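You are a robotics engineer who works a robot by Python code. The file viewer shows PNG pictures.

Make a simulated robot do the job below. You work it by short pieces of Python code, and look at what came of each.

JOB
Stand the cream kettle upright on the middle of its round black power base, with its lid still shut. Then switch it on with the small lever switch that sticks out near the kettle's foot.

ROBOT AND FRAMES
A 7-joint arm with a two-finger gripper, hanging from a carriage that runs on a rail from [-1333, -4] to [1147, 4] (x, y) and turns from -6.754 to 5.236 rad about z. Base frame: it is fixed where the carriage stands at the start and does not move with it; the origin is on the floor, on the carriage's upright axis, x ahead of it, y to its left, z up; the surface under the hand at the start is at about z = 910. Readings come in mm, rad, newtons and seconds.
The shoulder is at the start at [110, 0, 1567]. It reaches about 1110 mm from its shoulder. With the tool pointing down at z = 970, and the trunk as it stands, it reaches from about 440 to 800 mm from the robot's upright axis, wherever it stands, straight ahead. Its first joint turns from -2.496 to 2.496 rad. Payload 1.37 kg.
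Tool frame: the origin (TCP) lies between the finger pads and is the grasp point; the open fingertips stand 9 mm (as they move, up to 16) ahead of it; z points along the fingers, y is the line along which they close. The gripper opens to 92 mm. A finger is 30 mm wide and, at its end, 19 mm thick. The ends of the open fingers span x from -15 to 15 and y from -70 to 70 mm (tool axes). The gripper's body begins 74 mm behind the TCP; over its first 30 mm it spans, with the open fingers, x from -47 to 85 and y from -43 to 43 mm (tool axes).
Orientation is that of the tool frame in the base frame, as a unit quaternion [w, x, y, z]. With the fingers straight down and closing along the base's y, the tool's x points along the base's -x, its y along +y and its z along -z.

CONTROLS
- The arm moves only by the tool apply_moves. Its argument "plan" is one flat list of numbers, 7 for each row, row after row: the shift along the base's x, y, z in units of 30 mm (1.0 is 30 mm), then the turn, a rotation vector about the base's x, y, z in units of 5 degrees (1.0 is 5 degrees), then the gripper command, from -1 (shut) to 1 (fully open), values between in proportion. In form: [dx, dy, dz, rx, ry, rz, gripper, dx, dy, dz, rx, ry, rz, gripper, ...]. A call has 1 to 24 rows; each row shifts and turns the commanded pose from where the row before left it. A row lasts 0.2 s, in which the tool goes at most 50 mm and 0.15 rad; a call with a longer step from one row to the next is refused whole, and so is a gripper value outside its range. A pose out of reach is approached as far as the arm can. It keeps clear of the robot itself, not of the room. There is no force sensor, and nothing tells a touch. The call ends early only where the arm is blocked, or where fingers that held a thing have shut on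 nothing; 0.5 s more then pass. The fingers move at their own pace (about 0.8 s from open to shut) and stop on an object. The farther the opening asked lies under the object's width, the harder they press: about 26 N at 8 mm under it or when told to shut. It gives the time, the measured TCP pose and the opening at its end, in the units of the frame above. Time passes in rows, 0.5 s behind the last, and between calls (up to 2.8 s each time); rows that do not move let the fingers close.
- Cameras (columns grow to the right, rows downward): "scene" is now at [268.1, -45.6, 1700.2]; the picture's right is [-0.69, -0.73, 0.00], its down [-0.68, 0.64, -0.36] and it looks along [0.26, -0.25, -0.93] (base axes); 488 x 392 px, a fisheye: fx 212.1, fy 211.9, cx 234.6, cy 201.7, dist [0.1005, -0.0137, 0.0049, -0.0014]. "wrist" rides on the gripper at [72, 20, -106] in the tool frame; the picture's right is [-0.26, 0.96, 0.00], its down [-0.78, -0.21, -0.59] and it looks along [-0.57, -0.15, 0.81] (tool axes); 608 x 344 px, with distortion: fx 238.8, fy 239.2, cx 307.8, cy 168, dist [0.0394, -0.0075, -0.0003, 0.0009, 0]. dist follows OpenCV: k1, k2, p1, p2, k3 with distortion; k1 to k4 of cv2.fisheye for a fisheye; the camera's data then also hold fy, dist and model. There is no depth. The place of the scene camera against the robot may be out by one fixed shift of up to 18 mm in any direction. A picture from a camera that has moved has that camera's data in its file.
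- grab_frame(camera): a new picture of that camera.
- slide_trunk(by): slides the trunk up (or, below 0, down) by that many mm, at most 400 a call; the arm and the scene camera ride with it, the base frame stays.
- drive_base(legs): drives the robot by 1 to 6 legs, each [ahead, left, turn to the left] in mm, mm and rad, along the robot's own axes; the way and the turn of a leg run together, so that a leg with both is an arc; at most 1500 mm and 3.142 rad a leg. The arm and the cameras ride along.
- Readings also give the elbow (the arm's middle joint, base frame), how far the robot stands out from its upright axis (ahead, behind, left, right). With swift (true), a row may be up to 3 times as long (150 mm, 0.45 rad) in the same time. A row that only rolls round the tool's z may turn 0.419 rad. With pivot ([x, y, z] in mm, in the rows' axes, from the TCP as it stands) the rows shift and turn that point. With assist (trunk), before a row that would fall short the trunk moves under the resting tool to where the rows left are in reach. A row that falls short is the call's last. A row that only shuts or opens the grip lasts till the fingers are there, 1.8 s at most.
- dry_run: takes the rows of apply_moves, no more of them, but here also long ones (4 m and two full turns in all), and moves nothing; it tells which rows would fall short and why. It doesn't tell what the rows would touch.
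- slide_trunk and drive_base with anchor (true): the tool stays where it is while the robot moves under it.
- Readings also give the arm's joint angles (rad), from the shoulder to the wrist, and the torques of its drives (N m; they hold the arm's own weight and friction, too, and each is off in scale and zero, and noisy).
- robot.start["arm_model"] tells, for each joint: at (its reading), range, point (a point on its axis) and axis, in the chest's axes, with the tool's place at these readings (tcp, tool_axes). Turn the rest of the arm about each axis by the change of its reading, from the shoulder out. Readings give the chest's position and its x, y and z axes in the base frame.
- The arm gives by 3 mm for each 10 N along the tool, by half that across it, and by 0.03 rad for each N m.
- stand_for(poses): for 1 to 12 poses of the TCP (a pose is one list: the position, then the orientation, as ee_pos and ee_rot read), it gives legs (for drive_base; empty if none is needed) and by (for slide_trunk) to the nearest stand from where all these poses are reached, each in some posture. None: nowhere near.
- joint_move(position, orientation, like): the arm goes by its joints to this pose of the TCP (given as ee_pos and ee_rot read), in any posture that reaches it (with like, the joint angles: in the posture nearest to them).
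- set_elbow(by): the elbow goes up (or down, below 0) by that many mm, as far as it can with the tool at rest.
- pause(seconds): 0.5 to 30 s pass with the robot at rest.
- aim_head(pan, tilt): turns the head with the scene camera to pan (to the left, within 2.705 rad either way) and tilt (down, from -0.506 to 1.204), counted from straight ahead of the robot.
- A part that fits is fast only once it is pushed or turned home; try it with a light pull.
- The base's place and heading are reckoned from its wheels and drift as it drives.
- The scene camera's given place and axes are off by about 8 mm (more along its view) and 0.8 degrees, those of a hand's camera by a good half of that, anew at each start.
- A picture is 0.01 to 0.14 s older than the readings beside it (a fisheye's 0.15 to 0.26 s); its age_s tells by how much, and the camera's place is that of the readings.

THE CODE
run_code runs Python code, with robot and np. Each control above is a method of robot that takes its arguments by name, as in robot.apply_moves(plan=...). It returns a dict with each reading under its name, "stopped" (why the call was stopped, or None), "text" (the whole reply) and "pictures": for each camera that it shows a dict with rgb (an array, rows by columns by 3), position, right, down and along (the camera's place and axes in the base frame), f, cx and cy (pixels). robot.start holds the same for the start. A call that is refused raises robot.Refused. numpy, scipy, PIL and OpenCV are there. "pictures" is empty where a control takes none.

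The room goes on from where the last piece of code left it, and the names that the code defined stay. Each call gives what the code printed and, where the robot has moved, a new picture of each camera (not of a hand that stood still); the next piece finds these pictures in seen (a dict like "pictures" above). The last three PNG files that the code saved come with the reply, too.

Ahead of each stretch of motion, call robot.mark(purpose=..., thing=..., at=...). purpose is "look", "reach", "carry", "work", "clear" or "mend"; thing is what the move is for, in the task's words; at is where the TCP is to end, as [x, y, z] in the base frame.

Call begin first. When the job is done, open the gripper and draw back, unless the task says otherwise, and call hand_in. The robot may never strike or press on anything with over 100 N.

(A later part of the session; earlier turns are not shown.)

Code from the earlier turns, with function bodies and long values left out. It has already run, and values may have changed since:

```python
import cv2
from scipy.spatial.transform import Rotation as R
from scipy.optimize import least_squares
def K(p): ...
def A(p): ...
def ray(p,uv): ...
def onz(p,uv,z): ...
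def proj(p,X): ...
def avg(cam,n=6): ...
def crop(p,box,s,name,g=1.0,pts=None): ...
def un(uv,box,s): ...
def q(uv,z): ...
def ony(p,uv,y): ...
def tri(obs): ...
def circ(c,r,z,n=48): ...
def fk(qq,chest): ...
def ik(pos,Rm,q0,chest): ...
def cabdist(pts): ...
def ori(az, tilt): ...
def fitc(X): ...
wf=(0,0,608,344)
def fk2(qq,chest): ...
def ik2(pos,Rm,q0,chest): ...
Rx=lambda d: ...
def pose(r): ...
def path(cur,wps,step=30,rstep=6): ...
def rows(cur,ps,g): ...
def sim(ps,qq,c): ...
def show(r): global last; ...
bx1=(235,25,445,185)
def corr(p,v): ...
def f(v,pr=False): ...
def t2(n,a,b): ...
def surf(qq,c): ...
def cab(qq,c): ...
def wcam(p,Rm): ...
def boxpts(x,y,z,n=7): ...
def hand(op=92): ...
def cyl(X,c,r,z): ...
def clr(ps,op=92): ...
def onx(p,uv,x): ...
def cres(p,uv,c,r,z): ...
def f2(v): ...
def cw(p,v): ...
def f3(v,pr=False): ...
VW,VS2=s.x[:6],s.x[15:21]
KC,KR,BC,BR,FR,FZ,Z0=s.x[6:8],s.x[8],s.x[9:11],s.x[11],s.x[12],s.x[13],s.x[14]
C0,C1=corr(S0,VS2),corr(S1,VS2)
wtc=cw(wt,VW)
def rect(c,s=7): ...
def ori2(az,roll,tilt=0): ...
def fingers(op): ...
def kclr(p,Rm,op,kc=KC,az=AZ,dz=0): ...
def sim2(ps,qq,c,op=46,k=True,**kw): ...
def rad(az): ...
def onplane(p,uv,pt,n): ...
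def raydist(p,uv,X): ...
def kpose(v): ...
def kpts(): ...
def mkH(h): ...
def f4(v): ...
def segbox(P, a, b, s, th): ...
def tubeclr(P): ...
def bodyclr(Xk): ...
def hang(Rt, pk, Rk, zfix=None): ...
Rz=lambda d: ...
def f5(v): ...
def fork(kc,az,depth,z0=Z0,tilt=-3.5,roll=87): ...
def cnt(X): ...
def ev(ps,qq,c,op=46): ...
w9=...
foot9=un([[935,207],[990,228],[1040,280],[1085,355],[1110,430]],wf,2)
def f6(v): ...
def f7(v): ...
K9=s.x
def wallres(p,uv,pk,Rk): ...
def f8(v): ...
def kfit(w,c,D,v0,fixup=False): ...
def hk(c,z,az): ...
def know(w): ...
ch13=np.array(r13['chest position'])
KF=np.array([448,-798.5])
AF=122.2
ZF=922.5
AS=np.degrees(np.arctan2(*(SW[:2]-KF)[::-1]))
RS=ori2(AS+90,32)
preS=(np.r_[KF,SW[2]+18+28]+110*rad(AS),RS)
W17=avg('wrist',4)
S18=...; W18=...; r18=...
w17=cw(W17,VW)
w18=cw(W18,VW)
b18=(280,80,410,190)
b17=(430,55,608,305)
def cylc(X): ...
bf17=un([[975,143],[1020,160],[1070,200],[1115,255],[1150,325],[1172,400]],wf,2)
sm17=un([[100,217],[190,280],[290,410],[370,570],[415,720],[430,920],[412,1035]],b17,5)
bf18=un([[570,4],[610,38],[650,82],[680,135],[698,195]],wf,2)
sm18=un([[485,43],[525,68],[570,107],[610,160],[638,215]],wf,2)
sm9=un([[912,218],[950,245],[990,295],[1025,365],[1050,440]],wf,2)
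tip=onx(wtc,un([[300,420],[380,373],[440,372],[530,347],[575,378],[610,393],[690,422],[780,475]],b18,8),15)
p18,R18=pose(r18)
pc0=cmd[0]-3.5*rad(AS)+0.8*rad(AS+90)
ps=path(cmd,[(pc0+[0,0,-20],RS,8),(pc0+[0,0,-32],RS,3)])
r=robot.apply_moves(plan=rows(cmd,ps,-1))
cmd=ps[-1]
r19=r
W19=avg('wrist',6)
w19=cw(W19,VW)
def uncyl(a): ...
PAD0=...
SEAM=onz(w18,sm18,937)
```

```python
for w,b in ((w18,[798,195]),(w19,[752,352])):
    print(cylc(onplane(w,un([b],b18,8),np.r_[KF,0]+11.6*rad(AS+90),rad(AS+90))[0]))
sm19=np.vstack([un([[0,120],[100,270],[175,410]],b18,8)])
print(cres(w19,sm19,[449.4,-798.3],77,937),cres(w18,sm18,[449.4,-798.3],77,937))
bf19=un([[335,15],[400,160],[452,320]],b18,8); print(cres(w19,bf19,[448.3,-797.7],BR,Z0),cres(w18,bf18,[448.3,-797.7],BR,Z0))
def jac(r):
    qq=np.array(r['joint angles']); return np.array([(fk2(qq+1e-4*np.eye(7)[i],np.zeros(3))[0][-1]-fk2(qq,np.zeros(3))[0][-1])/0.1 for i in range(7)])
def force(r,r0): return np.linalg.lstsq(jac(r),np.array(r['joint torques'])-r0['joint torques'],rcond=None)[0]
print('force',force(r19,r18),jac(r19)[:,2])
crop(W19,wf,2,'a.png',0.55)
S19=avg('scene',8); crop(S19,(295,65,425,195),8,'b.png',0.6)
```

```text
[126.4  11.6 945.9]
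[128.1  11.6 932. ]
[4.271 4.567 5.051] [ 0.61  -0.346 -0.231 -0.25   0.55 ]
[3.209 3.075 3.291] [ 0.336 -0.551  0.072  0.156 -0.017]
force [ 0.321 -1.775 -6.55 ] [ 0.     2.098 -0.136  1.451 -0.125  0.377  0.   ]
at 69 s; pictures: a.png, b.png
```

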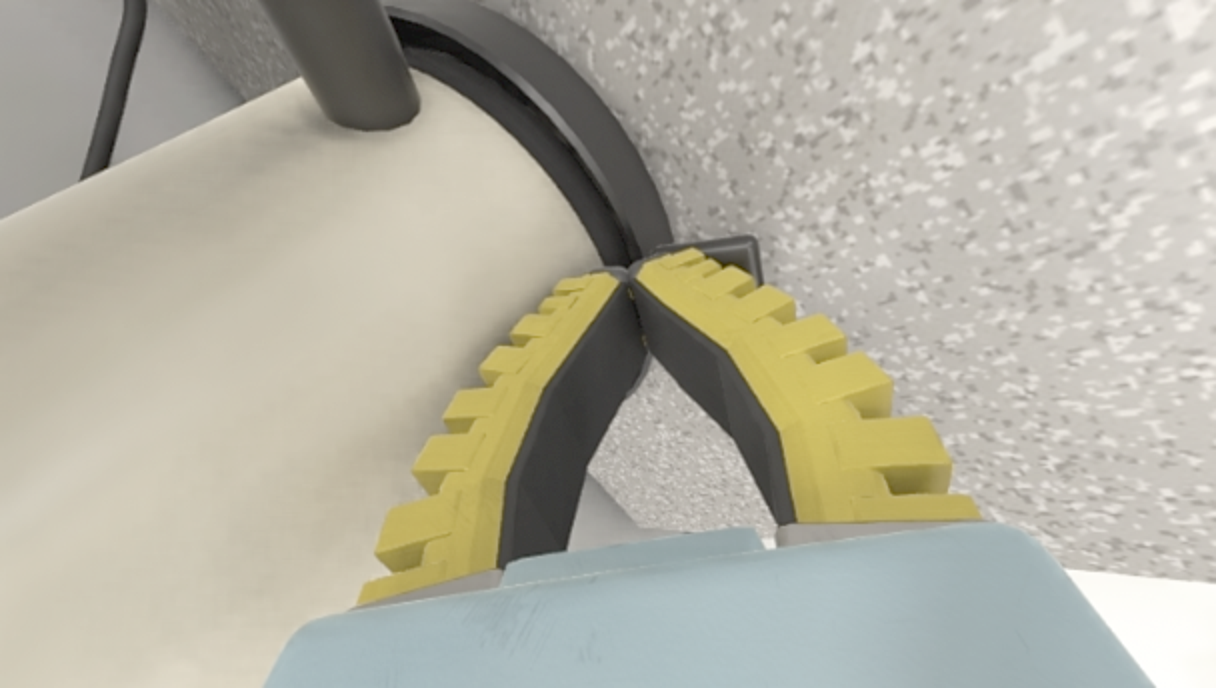

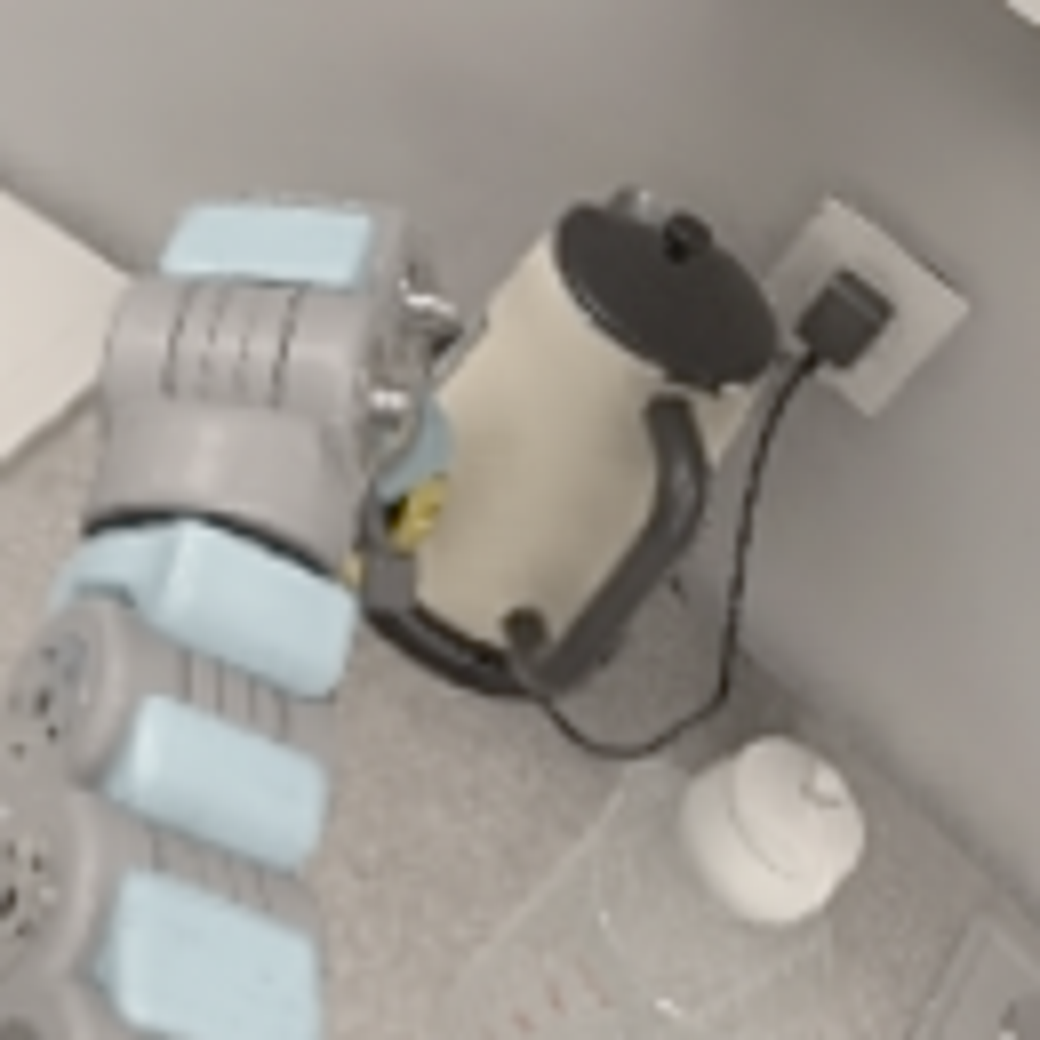

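```python
ps=path(cmd,[(cmd[0]+[0,0,-1.6],RS,0.8)])
r=robot.apply_moves(plan=rows(cmd,ps,-1)); show(r); cmd=ps[-1]; r20=r
print('force',force(r20,r18))
W20=avg('wrist',6); w20=cw(W20,VW); crop(W20,b18,8,'a.png',0.55)
def shift(a,b,bx):
    f=lambda p:cv2.resize(cv2.cvtColor(p['rgb'],cv2.COLOR_RGB2GRAY),None,fx=8,fy=8,interpolation=cv2.INTER_CUBIC)
    x0,y0,x1,y1=np.array(bx)*8; m=cv2.matchTemplate(f(b)[y0-40:y1+40,x0-40:x1+40],f(a)[y0:y1,x0:x1],cv2.TM_CCOEFF_NORMED)
    return (np.array(cv2.minMaxLoc(m)[3])-40)/8
print('paddle',shift(W19,W20,(368,118,378,129)),'counter',shift(W19,W20,(350,80,400,112)),'root',shift(W19,W20,(165,40,215,70)))
```

```text
t: 70.0
ee_pos: [496.6, -702.0, 958.6]
ee_rot: [-0.062, 0.227, 0.935, -0.266]
opening: 0.0
joint angles: [1.431, 0.337, -0.288, 0.223, -0.775, -0.543, -0.688]
joint torques: [-0.4, 7.09, -1.32, -6.89, 0.19, -0.76, -0.07]
elbow: [468.6, -377.7, 1136.1]
joints allow a turn about the tool's z of: [3.665, -2.793]
trunk travel left (down, up): [-279.0, 302.0]
robot x, y, heading: [150.9, 0.4, -0.001]
stands out: [466.0, 140.0, 100.0, 726.0]
chest position: [148.7, -0.8, 1362.0]
chest axes: [[1.0, -0.0047, 0.0002], [0.0047, 1.0, -0.0003], [-0.0002, 0.0003, 1.0]]
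head pan, tilt: [-0.757, 1.201]
fk [ 497.271 -701.837  958.415] cab (160, 221)
force [ 0.409 -2.127 -6.79 ]
paddle [0.    0.125] counter [0. 0.] root [-0.125  0.   ]
at 70 s; pictures: scene, wrist, a.png
```

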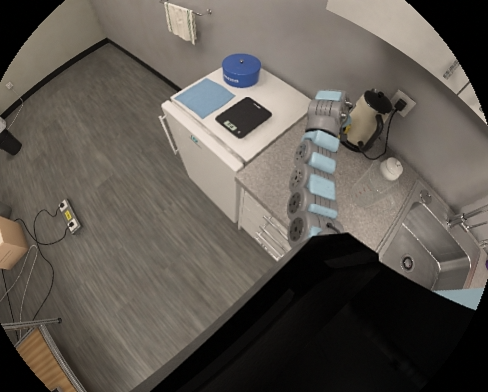

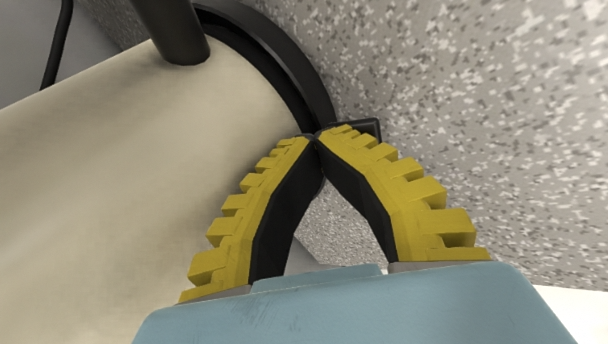

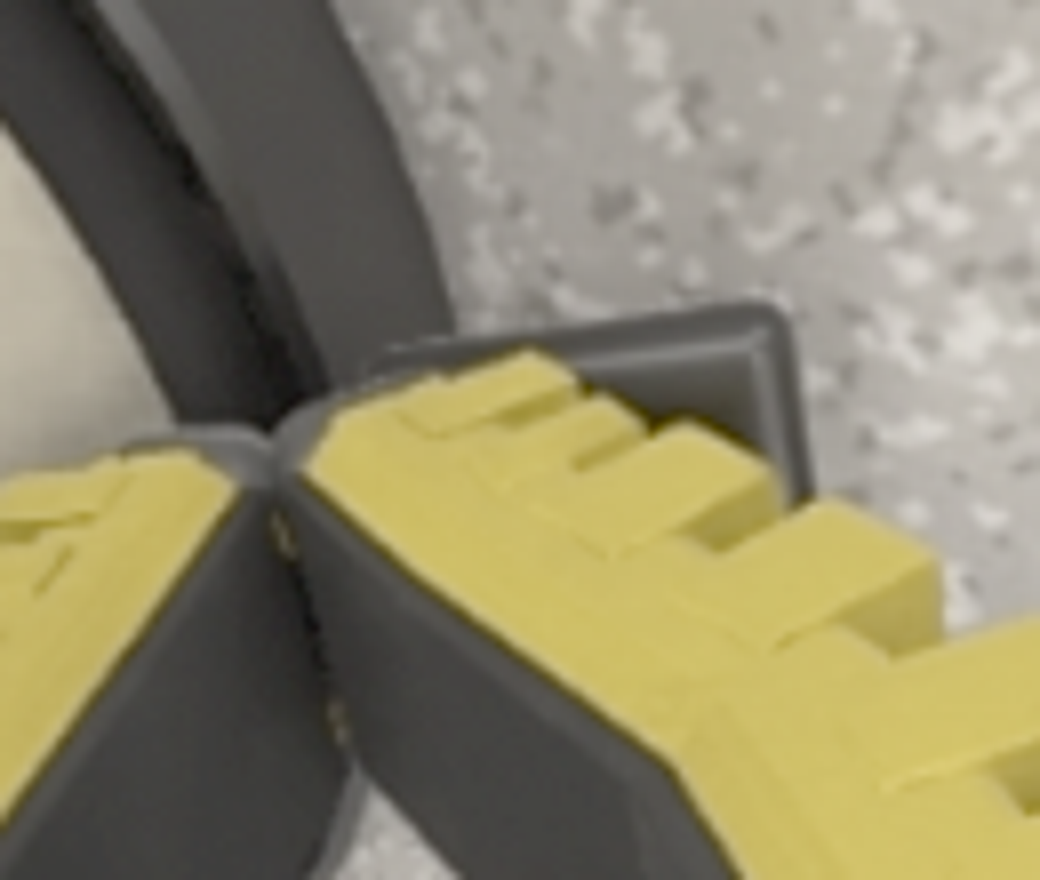

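```python
ps=path(cmd,[(cmd[0]+[0,0,-2.5],RS,2.5)])
r=robot.apply_moves(plan=rows(cmd,ps,-1)); show(r); cmd=ps[-1]; r21=r
print('force',force(r21,r18))
W21=avg('wrist',6); w21=cw(W21,VW); crop(W21,b18,8,'a.png',0.55)
print('paddle',shift(W20,W21,(368,118,378,129)),'counter',shift(W20,W21,(350,80,400,112)),'root',shift(W20,W21,(165,40,215,70)))
S21=avg('scene',8); print('lid',shift(S18,S21,(366,88,390,112)))
```

```text
t: 70.4
ee_pos: [495.5, -703.0, 958.3]
ee_rot: [-0.062, 0.227, 0.935, -0.266]
opening: 0.0
joint angles: [1.429, 0.335, -0.288, 0.223, -0.775, -0.541, -0.686]
joint torques: [-0.95, -2.97, -0.63, -14.25, 0.87, -1.42, 0.0]
elbow: [466.8, -376.6, 1138.0]
joints allow a turn about the tool's z of: [3.665, -2.967]
trunk travel left (down, up): [-279.0, 302.0]
robot x, y, heading: [150.9, 0.4, -0.001]
stands out: [466.0, 140.0, 100.0, 726.0]
chest position: [148.7, -0.9, 1362.1]
chest axes: [[1.0, -0.0047, 0.0003], [0.0047, 1.0, -0.0005], [-0.0002, 0.0005, 1.0]]
head pan, tilt: [-0.757, 1.201]
fk [ 499.148 -700.598  955.072] cab (163, 224)
force [  1.357  -4.128 -12.682]
paddle [0.25  0.625] counter [0.125 0.375] root [-0.5   0.25]
lid [0.    0.125]
at 70 s; pictures: scene, wrist, a.png
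```

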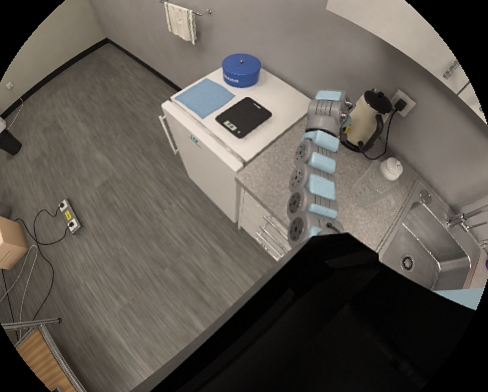

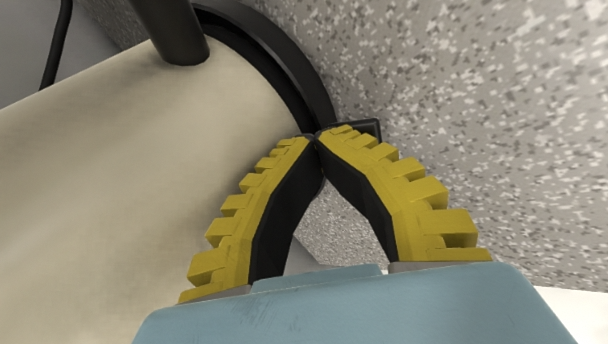

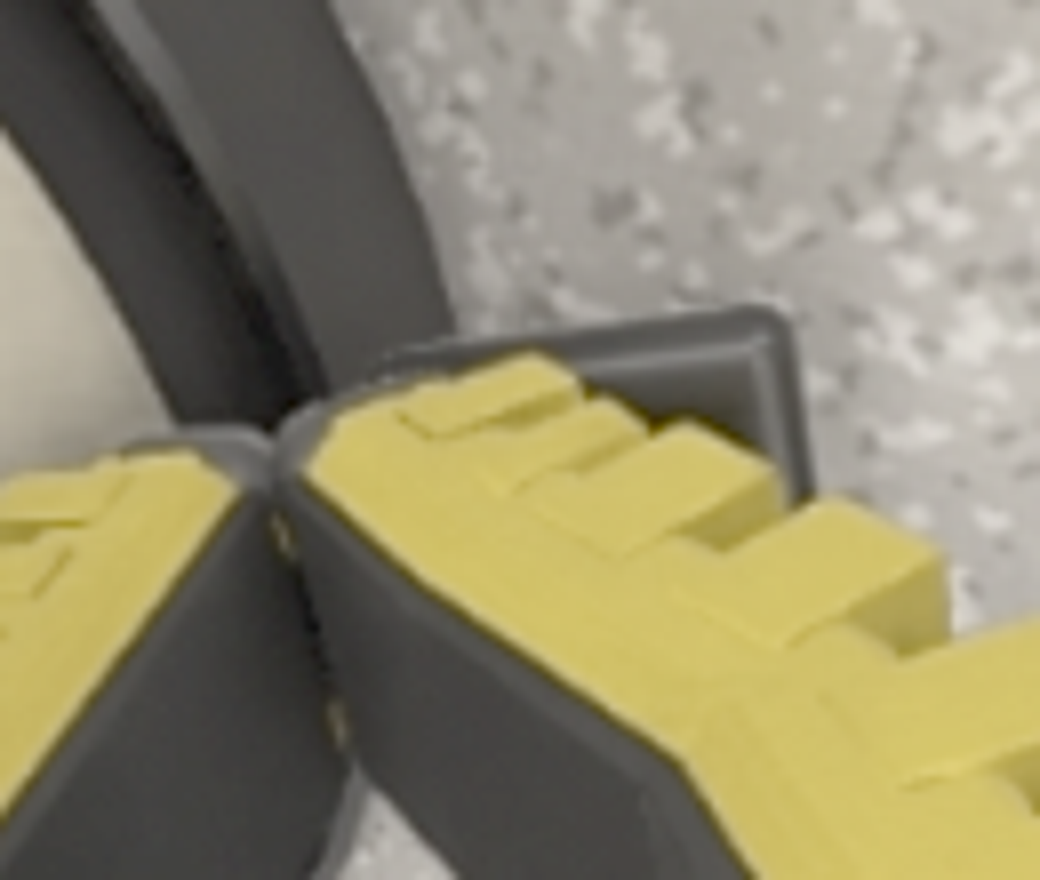

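```python
fin=(np.r_[KF,1045]+195*rad(AS),ori2(AS+90,48))
robot.mark(purpose='clear',thing='lever switch',at=fin[0].round().tolist())
ps=path(cmd,[preS],10)
r=robot.apply_moves(plan=rows(cmd,ps,-1)); show(r); cmd=ps[-1]; r22=r
W22=avg('wrist',6); w22=cw(W22,VW); crop(W22,b18,8,'a.png',0.55)
print('counter',shift(W18,W22,(400,40,470,100)),'root',shift(W18,W22,(200,20,250,50)),'rim',shift(W18,W22,(300,40,340,90)))
ps=path(cmd,[fin],22); g=np.linspace(-0.6,1,len(ps))
sim2(ps,r['joint angles'],ch13,46+46*g,True,kc=KF,az=AF,dz=ZF-Z0)
```

```text
t: 71.7
ee_pos: [496.9, -700.1, 990.3]
ee_rot: [-0.062, 0.226, 0.935, -0.266]
opening: 0.0
joint angles: [1.417, 0.344, -0.293, 0.241, -0.784, -0.567, -0.726]
joint torques: [-0.28, 20.56, -1.5, 3.34, -0.77, 0.46, -0.06]
elbow: [472.5, -378.1, 1148.0]
joints allow a turn about the tool's z of: [3.665, -2.793]
trunk travel left (down, up): [-279.0, 302.0]
robot x, y, heading: [150.9, 0.4, -0.001]
stands out: [467.0, 140.0, 100.0, 724.0]
chest position: [148.5, -0.5, 1361.9]
chest axes: [[1.0, -0.0047, 0.0], [0.0047, 1.0, 0.0], [0.0, 0.0, 1.0]]
head pan, tilt: [-0.757, 1.201]
fk [ 500.906 -700.181  991.402] cab (130, 204)
counter [1.125 0.125] root [1.625 0.75 ] rim [1.125 0.25 ]
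[ 505. -685. 1000.] 0.0 [ 1.38  0.32 -0.31  0.27 -0.89 -0.57 -0.75] cab (134, 222) kettle (np.float64(75.7), np.float64(25.6)) jug 104 zmin 974.0
[ 513. -670. 1011.] 0.0 [ 1.33  0.31 -0.32  0.29 -1.   -0.57 -0.78] cab (140, 236) kettle (np.float64(91.4), np.float64(35.7)) jug 116 zmin 977.0
[ 521. -655. 1023.] 0.0 [ 1.28  0.29 -0.33  0.31 -1.1  -0.57 -0.8 ] cab (149, 251) kettle (np.float64(96.0), np.float64(46.2)) jug 130 zmin 980.0
[ 529. -640. 1034.] 0.0 [ 1.22  0.28 -0.33  0.33 -1.18 -0.56 -0.81] cab (156, 265) kettle (np.float64(94.4), np.float64(57.1)) jug 143 zmin 981.0
[ 536. -625. 1045.] 0.0 [ 1.17  0.27 -0.34  0.34 -1.26 -0.56 -0.82] cab (161, 277) kettle (np.float64(97.4), np.float64(69.3)) jug 157 zmin 981.0
at 72 s; pictures: scene, wrist, a.png
```

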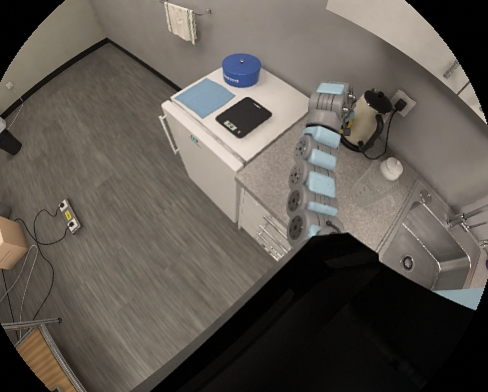

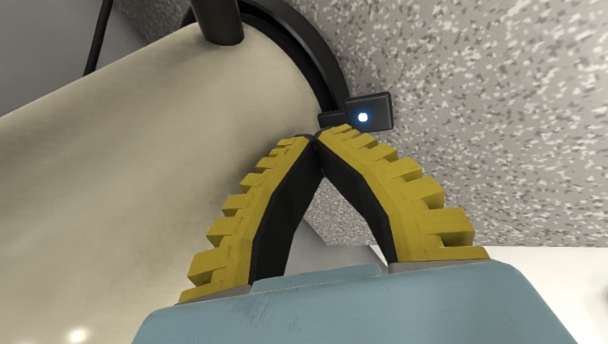

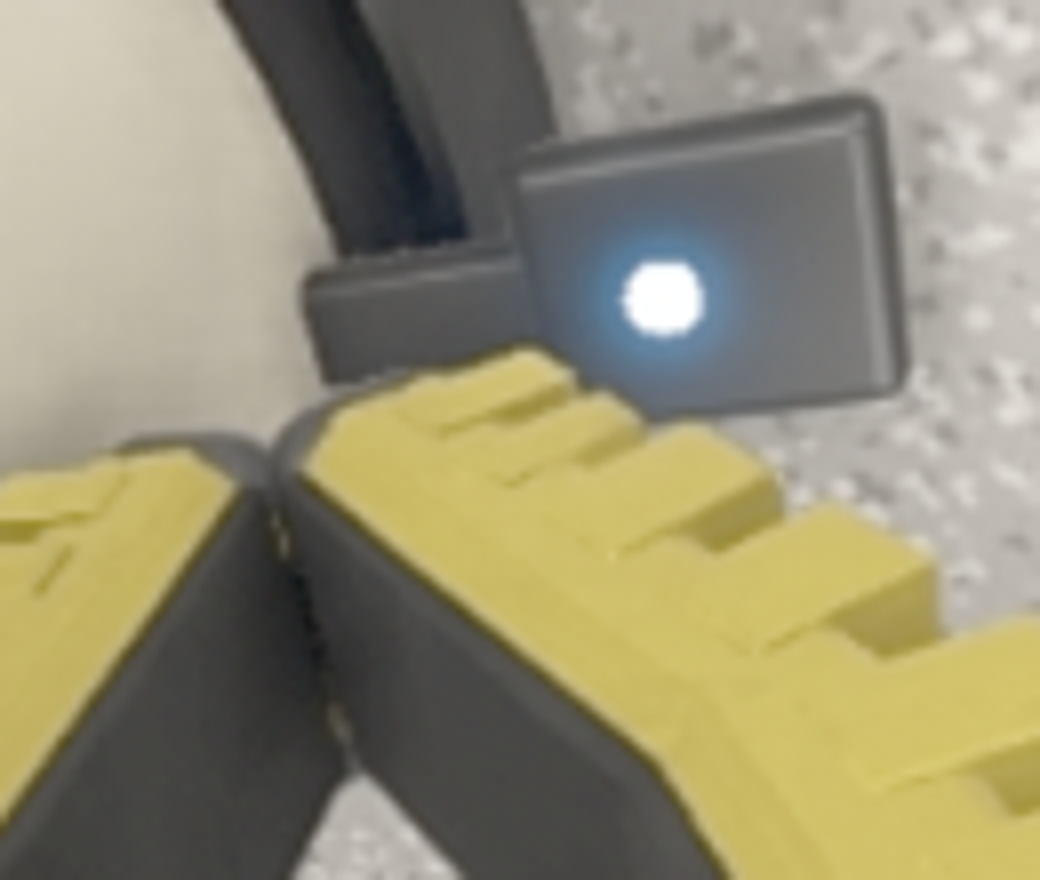

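```python
r=robot.apply_moves(plan=rows(cmd,ps,[-0.5,0.1,0.7,1,1])); show(r); cmd=ps[-1]
W23=avg('wrist',4); S23=avg('scene',8); c23=corr(S23,VS2)
crop(W23,wf,2,'a.png',0.6)
crop(c23,(295,70,435,220),7,'b.png',0.7,np.vstack([circ([273,-572],48,910,24),circ(KF,62,ZF+194,24)]))
print('pot knob',onz(C1,un([[962,612]],bx1,7),990),onz(c23,un([[815,782]],(295,65),8),990))
```

```text
t: 73.1
ee_pos: [539.1, -623.6, 1044.8]
ee_rot: [-0.094, 0.214, 0.889, -0.394]
opening: 91.7
joint angles: [1.119, 0.267, -0.305, 0.353, -1.229, -0.564, -0.824]
joint torques: [0.26, 17.57, -1.4, 1.86, -1.0, 0.77, -0.07]
elbow: [549.3, -265.4, 1114.4]
joints allow a turn about the tool's z of: [3.84, -2.269]
trunk travel left (down, up): [-279.0, 302.0]
robot x, y, heading: [150.9, 0.4, -0.001]
stands out: [535.0, 140.0, 103.0, 675.0]
chest position: [148.6, -0.7, 1362.1]
chest axes: [[1.0, -0.0048, 0.0001], [0.0048, 1.0, -0.0003], [-0.0001, 0.0003, 1.0]]
head pan, tilt: [-0.757, 1.201]
fk [ 540.142 -622.217 1043.286] cab (162, 280)
pot knob [[ 248.897 -760.238  990.   ]] [[ 247.312 -753.411  990.   ]]
at 73 s; pictures: scene, wrist, a.png, b.png
```

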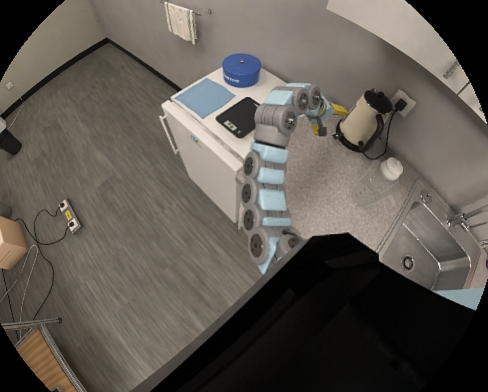

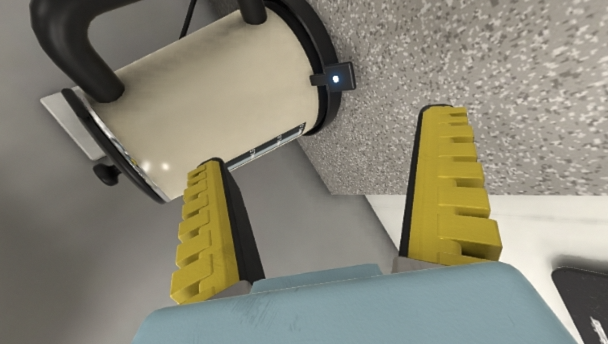

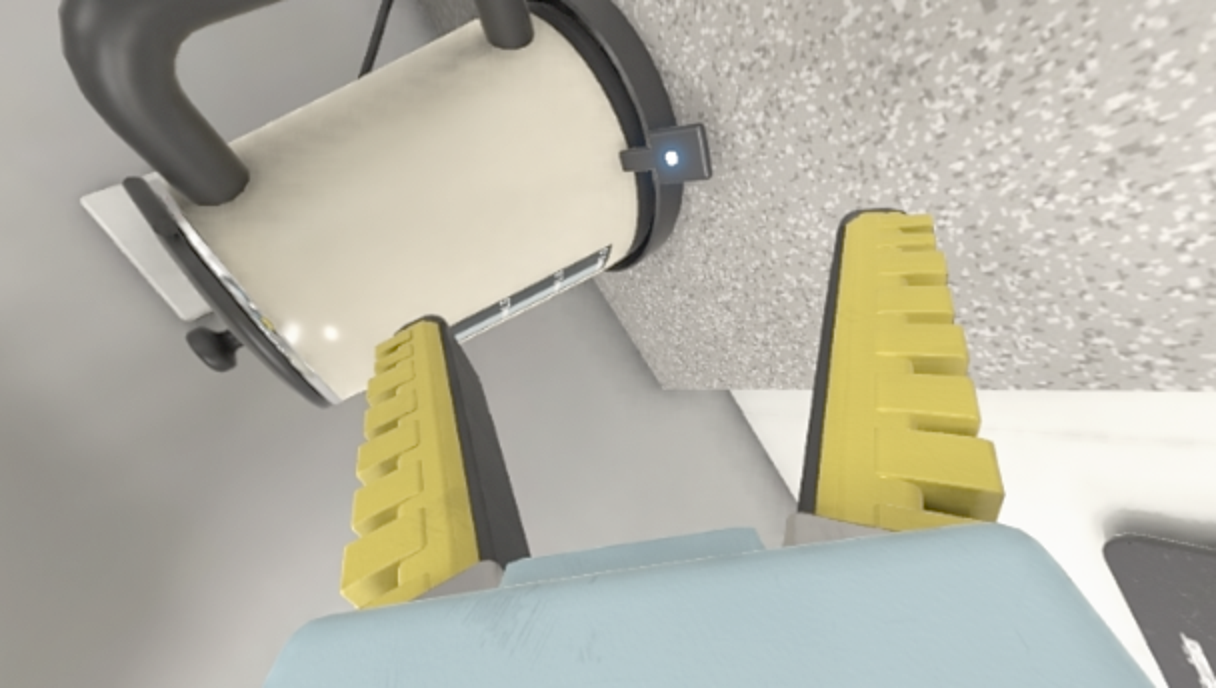

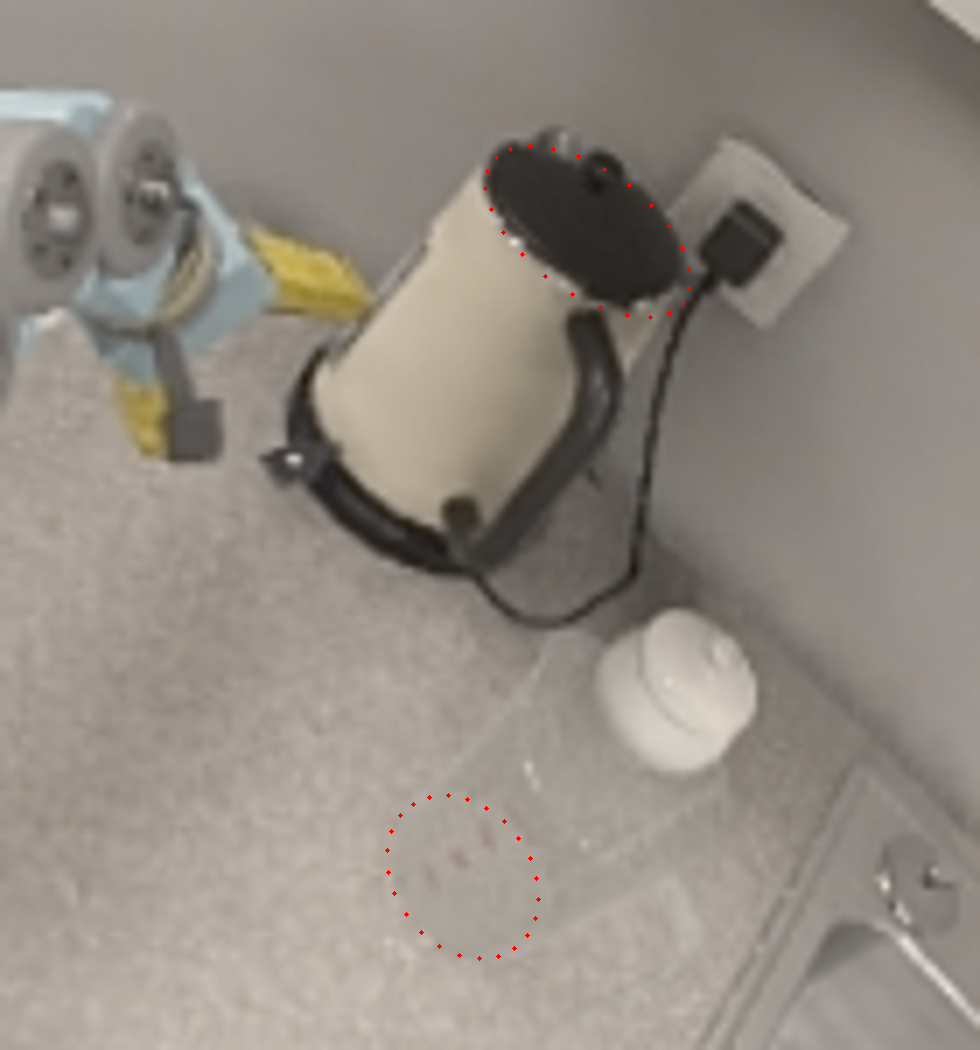

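Request:
hand_in()

```text
Handed in.
```

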